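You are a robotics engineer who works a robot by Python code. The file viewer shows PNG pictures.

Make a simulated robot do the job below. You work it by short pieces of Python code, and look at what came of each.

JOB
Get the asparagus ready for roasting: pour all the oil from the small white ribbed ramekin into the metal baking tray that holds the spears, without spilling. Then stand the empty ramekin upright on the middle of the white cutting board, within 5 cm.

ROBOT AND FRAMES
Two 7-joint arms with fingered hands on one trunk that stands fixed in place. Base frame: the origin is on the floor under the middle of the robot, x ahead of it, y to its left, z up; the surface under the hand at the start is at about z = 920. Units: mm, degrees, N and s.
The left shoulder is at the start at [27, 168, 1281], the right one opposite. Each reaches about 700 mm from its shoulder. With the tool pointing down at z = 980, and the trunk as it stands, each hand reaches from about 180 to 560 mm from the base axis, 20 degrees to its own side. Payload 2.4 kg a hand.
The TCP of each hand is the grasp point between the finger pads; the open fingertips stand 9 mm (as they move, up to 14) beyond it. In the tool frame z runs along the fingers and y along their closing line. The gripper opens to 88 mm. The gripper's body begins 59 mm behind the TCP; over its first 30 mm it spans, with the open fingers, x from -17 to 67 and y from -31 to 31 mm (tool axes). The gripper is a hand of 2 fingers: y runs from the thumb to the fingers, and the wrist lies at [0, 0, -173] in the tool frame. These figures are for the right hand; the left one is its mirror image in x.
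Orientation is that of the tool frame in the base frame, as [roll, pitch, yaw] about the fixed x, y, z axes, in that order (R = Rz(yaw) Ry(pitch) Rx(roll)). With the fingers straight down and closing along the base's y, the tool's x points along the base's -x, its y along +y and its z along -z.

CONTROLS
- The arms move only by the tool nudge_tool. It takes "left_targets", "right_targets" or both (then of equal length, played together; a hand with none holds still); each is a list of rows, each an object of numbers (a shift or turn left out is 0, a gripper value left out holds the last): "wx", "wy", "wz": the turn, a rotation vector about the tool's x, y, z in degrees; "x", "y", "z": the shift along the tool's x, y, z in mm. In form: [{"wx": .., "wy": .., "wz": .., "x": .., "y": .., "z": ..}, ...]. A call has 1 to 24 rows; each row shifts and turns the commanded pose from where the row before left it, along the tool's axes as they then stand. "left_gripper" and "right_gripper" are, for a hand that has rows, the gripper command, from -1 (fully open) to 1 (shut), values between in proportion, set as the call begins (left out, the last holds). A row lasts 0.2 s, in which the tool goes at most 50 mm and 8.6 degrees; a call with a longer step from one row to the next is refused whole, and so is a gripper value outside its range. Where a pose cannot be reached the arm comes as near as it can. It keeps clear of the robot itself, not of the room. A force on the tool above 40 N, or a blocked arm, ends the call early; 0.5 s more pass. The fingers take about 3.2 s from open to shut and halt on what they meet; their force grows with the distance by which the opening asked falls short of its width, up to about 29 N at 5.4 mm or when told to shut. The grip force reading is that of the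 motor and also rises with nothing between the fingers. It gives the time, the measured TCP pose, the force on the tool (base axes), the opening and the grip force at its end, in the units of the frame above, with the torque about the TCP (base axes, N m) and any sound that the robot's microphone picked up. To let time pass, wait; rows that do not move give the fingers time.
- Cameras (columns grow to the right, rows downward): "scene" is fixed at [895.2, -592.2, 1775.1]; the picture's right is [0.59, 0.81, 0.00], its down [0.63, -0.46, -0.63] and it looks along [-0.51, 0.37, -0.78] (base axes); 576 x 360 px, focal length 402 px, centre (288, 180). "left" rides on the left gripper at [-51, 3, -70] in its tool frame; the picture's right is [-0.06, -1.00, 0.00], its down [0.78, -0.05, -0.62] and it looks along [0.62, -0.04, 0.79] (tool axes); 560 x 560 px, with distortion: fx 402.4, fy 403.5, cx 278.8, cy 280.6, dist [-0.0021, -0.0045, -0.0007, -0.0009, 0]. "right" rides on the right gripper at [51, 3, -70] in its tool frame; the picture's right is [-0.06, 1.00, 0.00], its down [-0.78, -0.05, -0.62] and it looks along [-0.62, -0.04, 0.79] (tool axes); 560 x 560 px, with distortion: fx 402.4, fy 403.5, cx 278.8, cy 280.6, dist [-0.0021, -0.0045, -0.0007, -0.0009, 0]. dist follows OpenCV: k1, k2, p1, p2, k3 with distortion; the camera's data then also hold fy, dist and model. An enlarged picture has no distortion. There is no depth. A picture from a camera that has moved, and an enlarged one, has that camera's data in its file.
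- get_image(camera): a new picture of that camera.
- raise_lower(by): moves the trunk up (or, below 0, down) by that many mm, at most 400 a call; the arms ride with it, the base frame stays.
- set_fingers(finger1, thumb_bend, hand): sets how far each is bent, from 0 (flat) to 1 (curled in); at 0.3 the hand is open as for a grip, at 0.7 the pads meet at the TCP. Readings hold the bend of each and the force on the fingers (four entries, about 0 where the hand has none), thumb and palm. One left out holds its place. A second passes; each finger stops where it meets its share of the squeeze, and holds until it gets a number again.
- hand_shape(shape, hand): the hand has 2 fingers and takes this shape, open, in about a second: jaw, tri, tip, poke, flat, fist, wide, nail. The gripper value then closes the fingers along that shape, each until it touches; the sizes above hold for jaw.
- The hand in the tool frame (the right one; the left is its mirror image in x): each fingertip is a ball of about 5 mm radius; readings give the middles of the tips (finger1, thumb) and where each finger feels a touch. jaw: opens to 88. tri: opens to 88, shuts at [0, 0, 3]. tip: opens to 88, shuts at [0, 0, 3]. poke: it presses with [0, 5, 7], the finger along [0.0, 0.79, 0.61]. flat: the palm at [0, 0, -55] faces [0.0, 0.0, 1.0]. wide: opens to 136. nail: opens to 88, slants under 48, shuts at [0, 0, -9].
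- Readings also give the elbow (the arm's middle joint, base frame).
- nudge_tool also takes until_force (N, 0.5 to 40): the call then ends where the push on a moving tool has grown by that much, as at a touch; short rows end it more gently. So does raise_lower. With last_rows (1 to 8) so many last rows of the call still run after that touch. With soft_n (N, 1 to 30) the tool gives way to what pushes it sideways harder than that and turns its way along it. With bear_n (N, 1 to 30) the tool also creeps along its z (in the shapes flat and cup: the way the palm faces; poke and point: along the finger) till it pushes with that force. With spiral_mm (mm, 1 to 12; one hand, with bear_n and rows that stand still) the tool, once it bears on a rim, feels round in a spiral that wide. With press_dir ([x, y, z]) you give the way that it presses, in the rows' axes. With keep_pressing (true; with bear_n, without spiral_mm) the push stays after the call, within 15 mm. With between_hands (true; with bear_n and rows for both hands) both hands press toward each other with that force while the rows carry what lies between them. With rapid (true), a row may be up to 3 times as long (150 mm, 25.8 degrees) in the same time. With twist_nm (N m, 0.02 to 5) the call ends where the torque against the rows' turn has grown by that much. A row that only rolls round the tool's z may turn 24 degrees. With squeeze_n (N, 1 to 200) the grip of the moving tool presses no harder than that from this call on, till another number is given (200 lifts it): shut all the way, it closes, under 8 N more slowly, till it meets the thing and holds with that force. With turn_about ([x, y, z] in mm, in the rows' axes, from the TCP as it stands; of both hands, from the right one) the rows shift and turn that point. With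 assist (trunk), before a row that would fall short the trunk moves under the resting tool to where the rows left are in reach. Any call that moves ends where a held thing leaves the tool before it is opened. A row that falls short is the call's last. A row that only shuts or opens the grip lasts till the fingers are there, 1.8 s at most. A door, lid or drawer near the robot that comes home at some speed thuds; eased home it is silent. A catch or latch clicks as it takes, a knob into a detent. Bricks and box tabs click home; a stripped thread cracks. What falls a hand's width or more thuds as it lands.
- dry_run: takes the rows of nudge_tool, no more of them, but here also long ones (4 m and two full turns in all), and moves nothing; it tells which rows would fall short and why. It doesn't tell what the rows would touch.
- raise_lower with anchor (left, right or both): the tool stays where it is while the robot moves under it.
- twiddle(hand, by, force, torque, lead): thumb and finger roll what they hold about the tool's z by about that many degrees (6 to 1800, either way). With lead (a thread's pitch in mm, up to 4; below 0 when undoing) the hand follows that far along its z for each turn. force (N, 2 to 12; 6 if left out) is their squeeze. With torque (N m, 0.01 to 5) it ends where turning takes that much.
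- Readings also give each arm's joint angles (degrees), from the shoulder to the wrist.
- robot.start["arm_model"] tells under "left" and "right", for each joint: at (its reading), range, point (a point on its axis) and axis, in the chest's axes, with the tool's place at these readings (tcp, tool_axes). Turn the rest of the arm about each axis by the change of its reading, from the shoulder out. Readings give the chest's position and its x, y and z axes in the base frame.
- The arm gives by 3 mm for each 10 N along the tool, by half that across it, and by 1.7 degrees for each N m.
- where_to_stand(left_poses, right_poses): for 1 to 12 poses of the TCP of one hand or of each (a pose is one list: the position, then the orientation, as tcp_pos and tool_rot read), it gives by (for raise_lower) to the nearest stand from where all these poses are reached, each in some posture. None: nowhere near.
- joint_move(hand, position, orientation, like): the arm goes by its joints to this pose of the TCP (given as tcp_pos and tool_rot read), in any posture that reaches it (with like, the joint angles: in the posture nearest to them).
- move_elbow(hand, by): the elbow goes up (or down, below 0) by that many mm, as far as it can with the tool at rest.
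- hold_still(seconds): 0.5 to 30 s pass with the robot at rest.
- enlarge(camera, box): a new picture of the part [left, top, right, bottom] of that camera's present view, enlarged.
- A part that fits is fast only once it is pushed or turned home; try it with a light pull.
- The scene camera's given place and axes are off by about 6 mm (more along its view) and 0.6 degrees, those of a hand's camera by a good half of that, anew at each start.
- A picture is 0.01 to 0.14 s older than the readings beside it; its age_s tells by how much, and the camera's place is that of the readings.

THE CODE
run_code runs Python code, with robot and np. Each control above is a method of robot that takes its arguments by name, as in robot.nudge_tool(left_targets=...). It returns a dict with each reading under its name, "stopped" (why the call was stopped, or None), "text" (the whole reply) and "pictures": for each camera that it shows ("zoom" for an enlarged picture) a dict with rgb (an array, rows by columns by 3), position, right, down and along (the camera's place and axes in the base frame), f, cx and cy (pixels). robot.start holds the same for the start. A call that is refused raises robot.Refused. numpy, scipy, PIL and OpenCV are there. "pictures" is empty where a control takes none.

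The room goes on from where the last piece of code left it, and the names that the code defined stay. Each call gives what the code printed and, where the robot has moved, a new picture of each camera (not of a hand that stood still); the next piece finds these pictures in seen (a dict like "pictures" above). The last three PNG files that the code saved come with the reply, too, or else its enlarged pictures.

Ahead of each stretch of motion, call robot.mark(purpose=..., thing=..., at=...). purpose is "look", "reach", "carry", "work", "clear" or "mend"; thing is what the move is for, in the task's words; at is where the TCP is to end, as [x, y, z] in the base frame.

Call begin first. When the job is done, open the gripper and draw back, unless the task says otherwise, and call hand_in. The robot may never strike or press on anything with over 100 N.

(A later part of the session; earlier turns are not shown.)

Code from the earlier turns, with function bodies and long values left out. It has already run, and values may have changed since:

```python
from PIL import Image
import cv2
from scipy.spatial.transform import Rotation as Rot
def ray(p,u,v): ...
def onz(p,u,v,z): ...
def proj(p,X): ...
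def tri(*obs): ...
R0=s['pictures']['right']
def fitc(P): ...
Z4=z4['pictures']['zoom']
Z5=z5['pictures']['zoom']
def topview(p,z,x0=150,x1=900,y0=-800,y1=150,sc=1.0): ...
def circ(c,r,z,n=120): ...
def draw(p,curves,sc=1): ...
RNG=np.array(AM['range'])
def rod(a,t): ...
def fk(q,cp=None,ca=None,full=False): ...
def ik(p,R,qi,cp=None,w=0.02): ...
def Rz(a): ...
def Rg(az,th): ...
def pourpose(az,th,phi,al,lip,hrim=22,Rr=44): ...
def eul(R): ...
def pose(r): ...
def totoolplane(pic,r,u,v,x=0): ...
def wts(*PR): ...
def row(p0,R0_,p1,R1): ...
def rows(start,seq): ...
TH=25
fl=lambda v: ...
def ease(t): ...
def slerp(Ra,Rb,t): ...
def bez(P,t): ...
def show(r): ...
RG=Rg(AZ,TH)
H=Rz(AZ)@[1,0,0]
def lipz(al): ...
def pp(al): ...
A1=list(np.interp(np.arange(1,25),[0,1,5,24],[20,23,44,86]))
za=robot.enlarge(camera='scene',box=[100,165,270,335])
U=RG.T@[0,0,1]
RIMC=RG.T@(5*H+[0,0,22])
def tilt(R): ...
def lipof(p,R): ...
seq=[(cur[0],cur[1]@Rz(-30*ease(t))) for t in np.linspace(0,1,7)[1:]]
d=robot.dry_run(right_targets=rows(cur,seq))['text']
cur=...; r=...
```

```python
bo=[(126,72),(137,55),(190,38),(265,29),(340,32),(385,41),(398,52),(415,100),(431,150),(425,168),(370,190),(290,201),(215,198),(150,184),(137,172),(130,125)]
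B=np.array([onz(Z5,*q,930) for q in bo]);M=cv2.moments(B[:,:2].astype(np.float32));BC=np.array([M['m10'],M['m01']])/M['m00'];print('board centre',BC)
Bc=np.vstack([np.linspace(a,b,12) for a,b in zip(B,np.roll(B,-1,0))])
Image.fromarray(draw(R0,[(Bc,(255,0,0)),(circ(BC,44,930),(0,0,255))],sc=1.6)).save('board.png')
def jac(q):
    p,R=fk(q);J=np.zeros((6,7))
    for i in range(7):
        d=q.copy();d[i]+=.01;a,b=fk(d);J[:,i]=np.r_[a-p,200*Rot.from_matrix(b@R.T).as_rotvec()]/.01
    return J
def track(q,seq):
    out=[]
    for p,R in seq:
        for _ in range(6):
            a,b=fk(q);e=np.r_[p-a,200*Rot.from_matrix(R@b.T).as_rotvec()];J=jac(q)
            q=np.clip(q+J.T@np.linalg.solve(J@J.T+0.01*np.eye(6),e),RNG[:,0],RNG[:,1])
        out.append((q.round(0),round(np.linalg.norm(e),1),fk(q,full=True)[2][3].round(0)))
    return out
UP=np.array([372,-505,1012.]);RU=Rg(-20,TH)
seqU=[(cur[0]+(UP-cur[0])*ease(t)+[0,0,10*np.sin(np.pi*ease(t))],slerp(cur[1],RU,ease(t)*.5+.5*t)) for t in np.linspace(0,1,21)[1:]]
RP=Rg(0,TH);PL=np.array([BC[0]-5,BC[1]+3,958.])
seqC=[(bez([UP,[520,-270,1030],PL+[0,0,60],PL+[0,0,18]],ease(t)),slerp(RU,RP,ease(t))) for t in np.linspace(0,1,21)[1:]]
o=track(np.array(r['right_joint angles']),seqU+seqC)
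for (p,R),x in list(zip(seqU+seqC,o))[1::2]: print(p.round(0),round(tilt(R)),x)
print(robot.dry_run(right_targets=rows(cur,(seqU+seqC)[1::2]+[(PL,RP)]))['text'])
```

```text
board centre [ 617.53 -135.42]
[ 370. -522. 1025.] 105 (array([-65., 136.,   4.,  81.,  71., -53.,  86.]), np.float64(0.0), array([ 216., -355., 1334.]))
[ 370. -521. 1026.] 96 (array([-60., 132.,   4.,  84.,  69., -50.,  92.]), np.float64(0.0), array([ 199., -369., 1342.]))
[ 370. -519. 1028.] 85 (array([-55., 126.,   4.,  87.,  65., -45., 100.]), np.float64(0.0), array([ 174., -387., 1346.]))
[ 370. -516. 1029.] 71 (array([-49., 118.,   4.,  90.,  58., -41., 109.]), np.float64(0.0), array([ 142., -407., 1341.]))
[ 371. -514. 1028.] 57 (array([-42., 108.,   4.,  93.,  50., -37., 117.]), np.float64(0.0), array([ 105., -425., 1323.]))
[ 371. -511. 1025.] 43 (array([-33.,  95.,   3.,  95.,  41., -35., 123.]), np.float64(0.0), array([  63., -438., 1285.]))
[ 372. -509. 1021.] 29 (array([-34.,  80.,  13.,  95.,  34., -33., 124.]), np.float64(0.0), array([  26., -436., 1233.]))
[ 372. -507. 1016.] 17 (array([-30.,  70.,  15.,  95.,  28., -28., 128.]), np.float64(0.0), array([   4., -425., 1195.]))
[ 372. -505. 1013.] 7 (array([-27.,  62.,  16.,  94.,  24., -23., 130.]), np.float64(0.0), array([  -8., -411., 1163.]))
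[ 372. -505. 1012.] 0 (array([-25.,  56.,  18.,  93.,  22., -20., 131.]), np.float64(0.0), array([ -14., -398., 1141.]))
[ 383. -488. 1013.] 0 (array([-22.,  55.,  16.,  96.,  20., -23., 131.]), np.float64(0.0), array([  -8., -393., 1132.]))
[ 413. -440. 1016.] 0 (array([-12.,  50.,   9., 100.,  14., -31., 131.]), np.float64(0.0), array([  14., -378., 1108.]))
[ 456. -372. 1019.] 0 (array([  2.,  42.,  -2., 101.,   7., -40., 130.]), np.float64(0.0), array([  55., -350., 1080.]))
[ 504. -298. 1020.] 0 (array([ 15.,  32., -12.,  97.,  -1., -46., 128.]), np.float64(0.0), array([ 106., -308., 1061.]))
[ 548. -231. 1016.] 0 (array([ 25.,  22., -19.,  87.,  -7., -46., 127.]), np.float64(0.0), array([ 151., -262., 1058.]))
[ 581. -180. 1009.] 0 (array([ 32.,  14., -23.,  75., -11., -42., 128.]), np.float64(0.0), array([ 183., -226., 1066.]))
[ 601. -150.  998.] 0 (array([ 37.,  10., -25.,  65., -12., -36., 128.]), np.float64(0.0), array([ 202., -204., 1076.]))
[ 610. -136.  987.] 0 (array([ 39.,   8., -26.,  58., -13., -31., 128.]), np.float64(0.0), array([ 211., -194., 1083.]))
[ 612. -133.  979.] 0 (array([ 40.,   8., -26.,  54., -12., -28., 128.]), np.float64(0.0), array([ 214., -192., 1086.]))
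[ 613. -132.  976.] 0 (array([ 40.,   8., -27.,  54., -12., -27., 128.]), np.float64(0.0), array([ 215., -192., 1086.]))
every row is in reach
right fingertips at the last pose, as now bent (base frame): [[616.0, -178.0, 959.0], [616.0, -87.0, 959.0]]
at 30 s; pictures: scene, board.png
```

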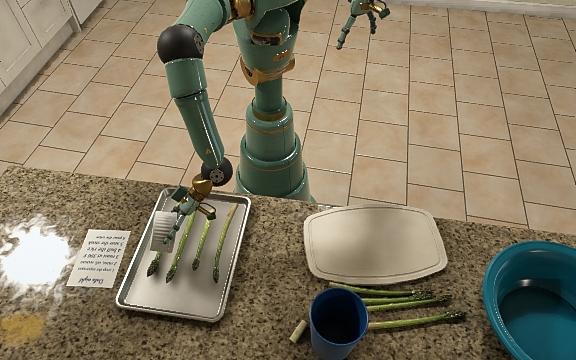

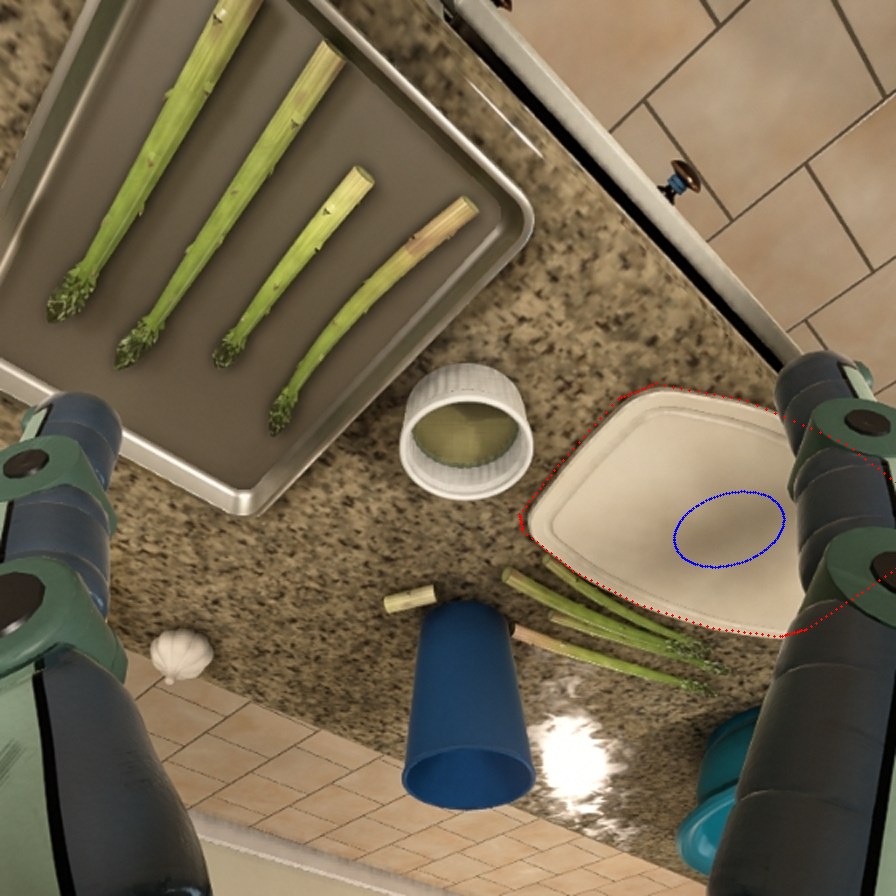

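```python
PL=np.array([613,-131,959.])
seqC=[(bez([UP,[520,-270,1030],PL+[0,0,60],PL+[0,0,18]],ease(t)),slerp(RU,RP,ease(t))) for t in np.linspace(0,1,21)[1:]]
robot.mark(purpose='carry',thing='empty ramekin to the middle of the white cutting board',at=fl(PL))
r=robot.nudge_tool(right_targets=rows(cur,seqU));cur=seqU[-1];show(r)
if r['stopped'] is None and 'out of reach' not in r['text']:
    d=robot.dry_run(right_targets=rows(cur,seqC))['text'];print(d)
    o=track(np.array(r['right_joint angles']),seqC);print(o[-1],max(x[1] for x in o))
    if d.startswith('every') and max(x[1] for x in o)<1:
        r=robot.nudge_tool(right_targets=rows(cur,seqC));cur=seqC[-1];show(r)
        za=robot.enlarge(camera='scene',box=[285,170,465,300])
```

```text
stopped None t 34.8
right_tcp_pos: [368.4, -505.9, 1013.3]
right_tool_rot: [-179.4, -65.0, -20.9]
right_force: [0.0, -0.1, -1.0]
right_torque: [0.03, -0.01, 0.01]
right_width: 78.9
right_grip_force: 28.8
right_shape: wide
right_bend: [0.34, 0.33]
right_finger forces: [25.8, 0.0, 0.0, 0.1, 26.1, 0.0]
right_fingertips: [[-0.7, 44.6, 4.3], [0.2, -46.8, 3.8]]
right_touch: [[0.1, 42.8, 4.3], [0.1, -43.1, 2.2]]
right_joint angles: [-24.1, 50.7, 22.9, 95.3, 29.8, -22.8, 117.5]
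right_elbow: [-21.3, -382.0, 1121.6]
right joints allow a turn about the tool's z of: [230.0, -360.0]
every row is in reach
right fingertips at the last pose, as now bent (base frame): [[616.0, -177.0, 977.0], [617.0, -86.0, 977.0]]
(array([ 39.,   4., -19.,  53., -12., -27., 120.]), np.float64(0.0), array([ 212., -180., 1082.])) 0.0
stopped None t 39.9
right_tcp_pos: [612.7, -131.4, 979.3]
right_tool_rot: [-179.5, -65.1, -0.5]
right_force: [0.7, 0.2, -2.1]
right_torque: [-0.02, 0.02, -0.01]
right_width: 78.9
right_grip_force: 29.4
right_shape: wide
right_bend: [0.34, 0.33]
right_finger forces: [25.8, 0.0, 0.1, 0.0, 25.9, 0.1]
right_fingertips: [[-0.7, 44.6, 4.3], [0.2, -46.8, 3.8]]
right_touch: [[-0.1, 43.0, 4.5], [0.1, -43.1, 3.1]]
right_joint angles: [37.7, 5.0, -19.6, 57.3, -10.8, -28.7, 119.3]
right_elbow: [207.7, -179.3, 1077.7]
right joints allow a turn about the tool's z of: [130.0, -360.0]
at 40 s; pictures: scene, right, 091_zoom.png
```

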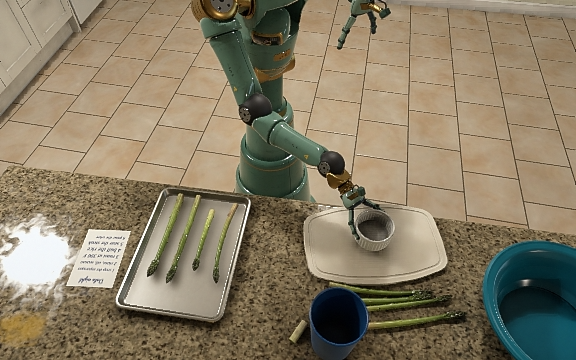

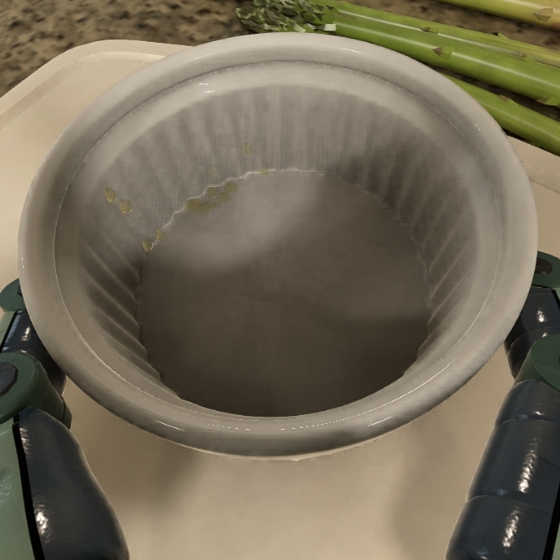

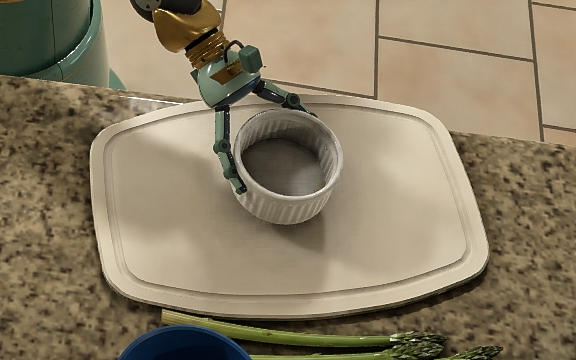

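```python
dz=np.cumsum([4,4,3,2.5]+[2]*8)
seq=[(cur[0]-[0,0,d],RP) for d in dz]
robot.mark(purpose='carry',thing='empty ramekin onto the middle of the white cutting board',at=fl(PL))
r=robot.nudge_tool(right_targets=rows(cur,seq),until_force=2.5);show(r)
```

```text
stopped stopped in row 10 (right hand): the force on the tool changed by as much as was asked; the commanded pose now lies on the row's line, as far along as the tool got t 42.3
right_tcp_pos: [611.6, -132.0, 958.1]
right_tool_rot: [-179.6, -65.1, -0.4]
right_force: [-0.2, -0.2, -1.4]
right_torque: [-0.04, 0.01, -0.01]
right_width: 78.9
right_grip_force: 29.3
right_shape: wide
right_bend: [0.34, 0.34]
right_finger forces: [25.9, 0.0, 0.0, 0.1, 26.0, 0.0]
right_fingertips: [[-0.7, 44.6, 4.3], [0.2, -46.8, 3.8]]
right_touch: [[-0.5, 42.9, 3.8], [0.5, -42.7, 2.8]]
right_joint angles: [38.1, 3.5, -17.9, 51.4, -14.0, -23.6, 120.5]
right_elbow: [206.7, -175.6, 1081.0]
right joints allow a turn about the tool's z of: [140.0, -360.0]
stopped in row 10 (right hand): the force on the tool changed by as much as was asked; the commanded pose now lies on the row's line, as far along as the tool got
at 42 s; pictures: scene, right
```

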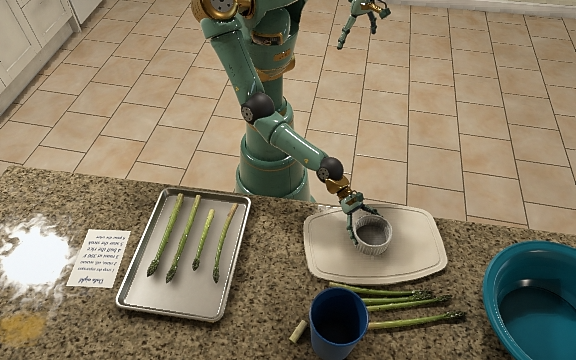

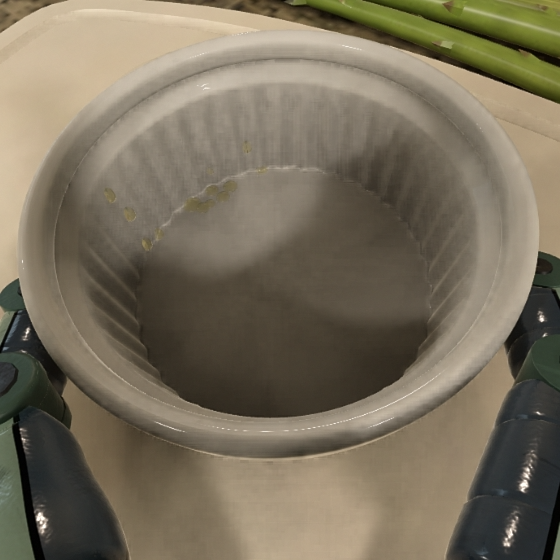

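```python
cur=(pose(r)[0],RP);END=np.array([505,-160,1060.])
seq=[(bez([cur[0],cur[0]-80*RP[:,2],END],ease(t)),RP) for t in np.linspace(0,1,10)[1:]]
d=robot.dry_run(right_targets=rows(cur,seq))['text'];print(d)
robot.mark(purpose='clear',thing='empty ramekin on the cutting board',at=fl(END))
r=robot.nudge_tool(right_targets=[{}],right_gripper=-0.65);show(r)
if d.startswith('every') and r['right_width']>100:
    r=robot.nudge_tool(right_targets=rows(cur,seq),right_gripper=-1);cur=seq[-1];show(r)
    za=robot.enlarge(camera='scene',box=[285,190,475,360])
    zb=robot.enlarge(camera='scene',box=[100,175,270,335])
```

```text
every row is in reach
right fingertips at the last pose, as now bent (base frame): [[509.0, -204.0, 1059.0], [509.0, -113.0, 1059.0]]
stopped None t 43.7
right_tcp_pos: [611.8, -132.0, 958.2]
right_tool_rot: [-179.5, -65.1, -0.5]
right_force: [0.9, -0.1, -0.1]
right_mean force: [-0.17, -0.17, -0.53]
right_torque: [0.03, 0.02, -0.01]
right_width: 113.1
right_grip_force: 0.0
right_shape: wide
right_bend: [0.13, 0.03]
right_finger forces: [0.0, 0.0, 0.0, 0.0, 0.1, 0.0]
right_fingertips: [[0.1, 60.8, -4.0], [-0.5, -61.7, -5.9]]
right_joint angles: [38.2, 3.5, -17.9, 51.2, -13.9, -23.4, 120.5]
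right_elbow: [206.7, -175.6, 1081.0]
right joints allow a turn about the tool's z of: [140.0, -360.0]
stopped None t 46.0
right_tcp_pos: [501.9, -157.8, 1059.0]
right_tool_rot: [-179.5, -65.1, -0.5]
right_force: [-0.7, 0.4, -0.1]
right_torque: [0.0, -0.01, -0.03]
right_width: 136.1
right_grip_force: 0.0
right_shape: wide
right_bend: [0.0, 0.0]
right_finger forces: [0.0, 0.0, 0.0, 0.0, 0.0, 0.0]
right_fingertips: [[-0.2, 72.6, -14.5], [-0.6, -73.2, -13.5]]
right_joint angles: [17.8, 16.9, -16.1, 108.7, -1.7, -57.7, 114.3]
right_elbow: [122.9, -239.5, 1037.8]
right joints allow a turn about the tool's z of: [70.0, -360.0]
at 46 s; pictures: scene, right, 098_zoom.png, 099_zoom.png
```

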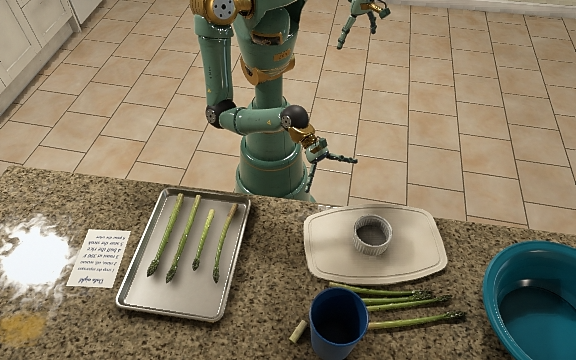

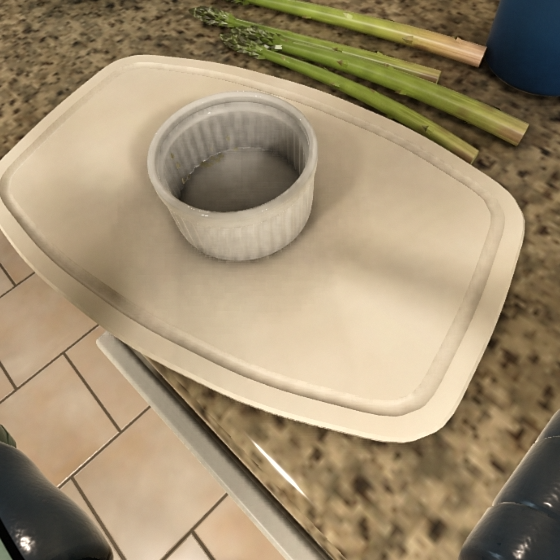

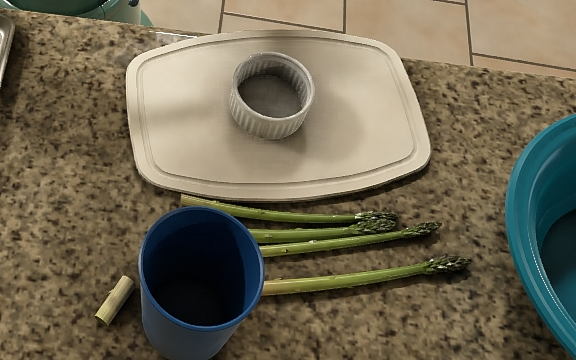

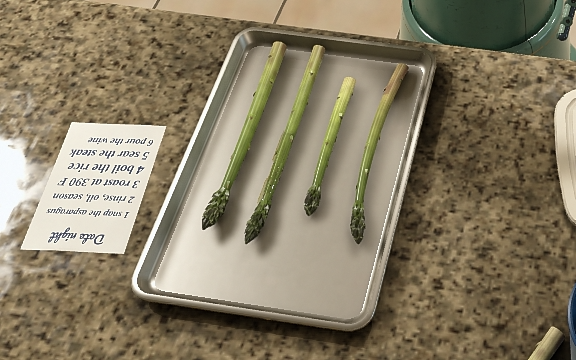

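```python
ZA=za['pictures']['zoom'];ZB=zb['pictures']['zoom']
c=fitc(np.array([onz(ZA,*q,980) for q in [(231,85),(272,52),(314,87),(272,121)]]));print(c,'offset',np.linalg.norm(c[0]-BC))
a=Z4['rgb'].astype(float);b=ZB['rgb'].astype(float)
Image.fromarray(np.clip(128+4*cv2.GaussianBlur(b-a,(0,0),1),0,255).astype(np.uint8)).resize((1152,720)).save('diff.png')
zc=robot.enlarge(camera='scene',box=[135,222,231,282]);Image.fromarray(zc['pictures']['zoom']['rgb']).resize((1152,720),Image.BICUBIC).save('tray1.png')
zc=robot.enlarge(camera='scene',box=[105,260,233,340]);Image.fromarray(zc['pictures']['zoom']['rgb']).resize((1152,720),Image.BICUBIC).save('tray2.png')
```

```text
(array([ 611.82, -143.66]), np.float64(44.66), np.float64(0.41)) offset 10.031670197650685
at 46 s; pictures: diff.png, tray1.png, tray2.png
```

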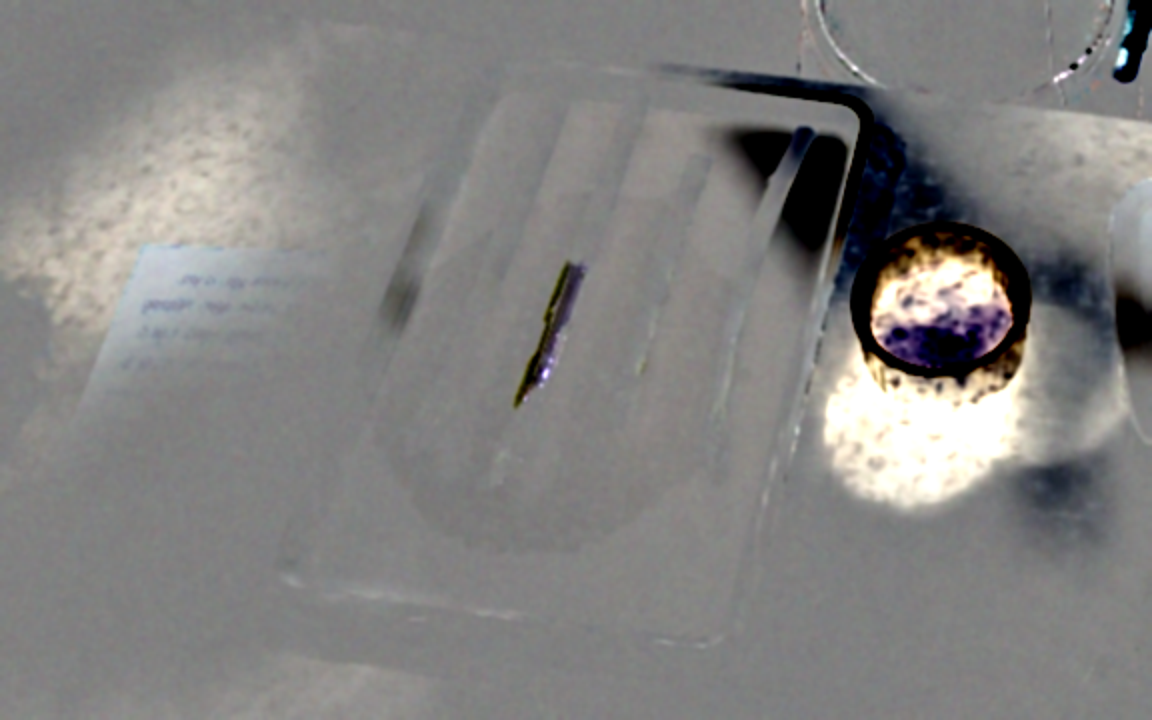

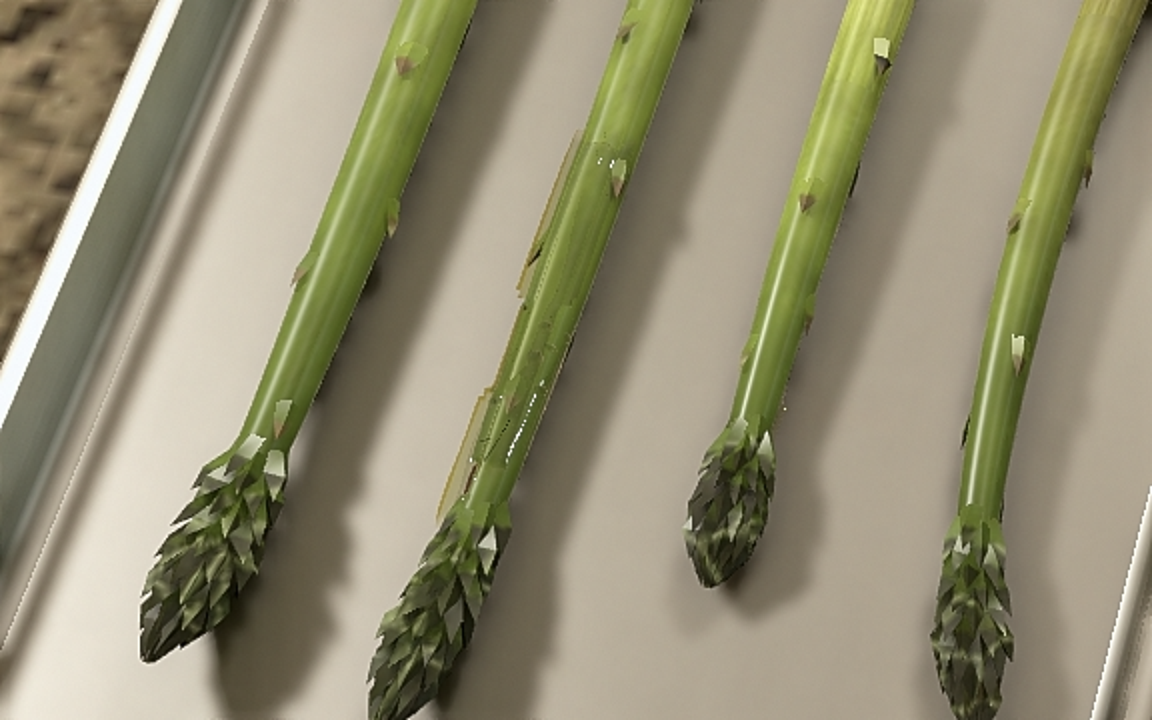

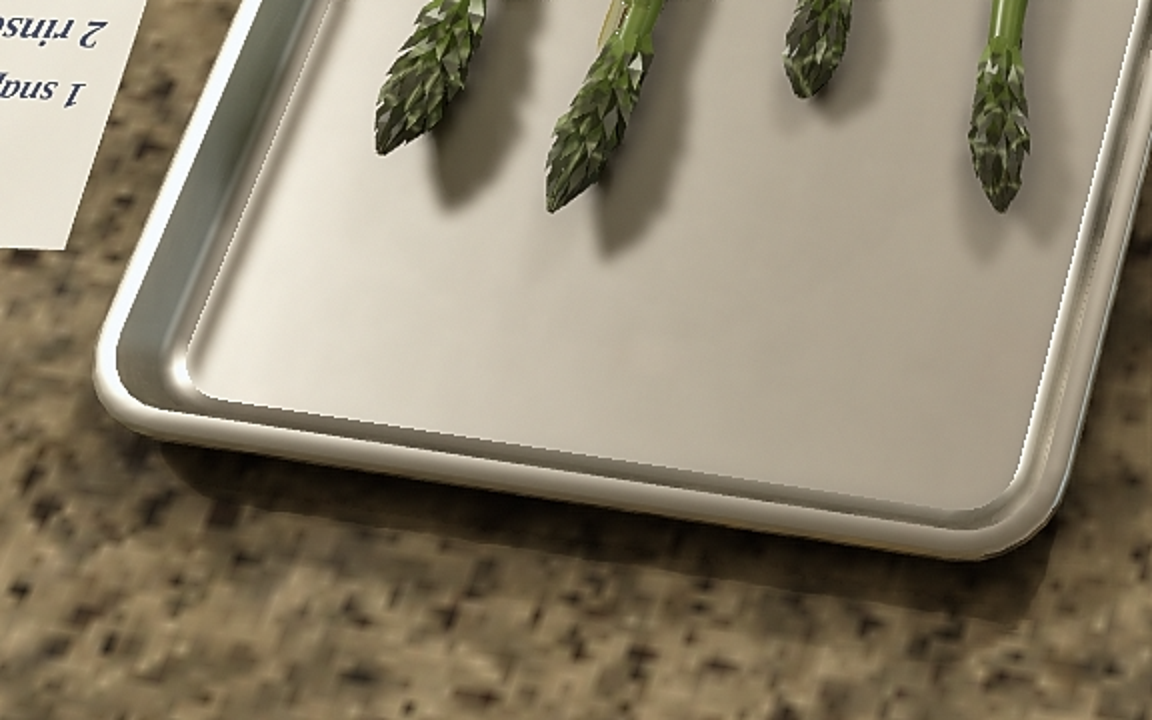

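Request:
hand_in()

```text
Handed in.
```

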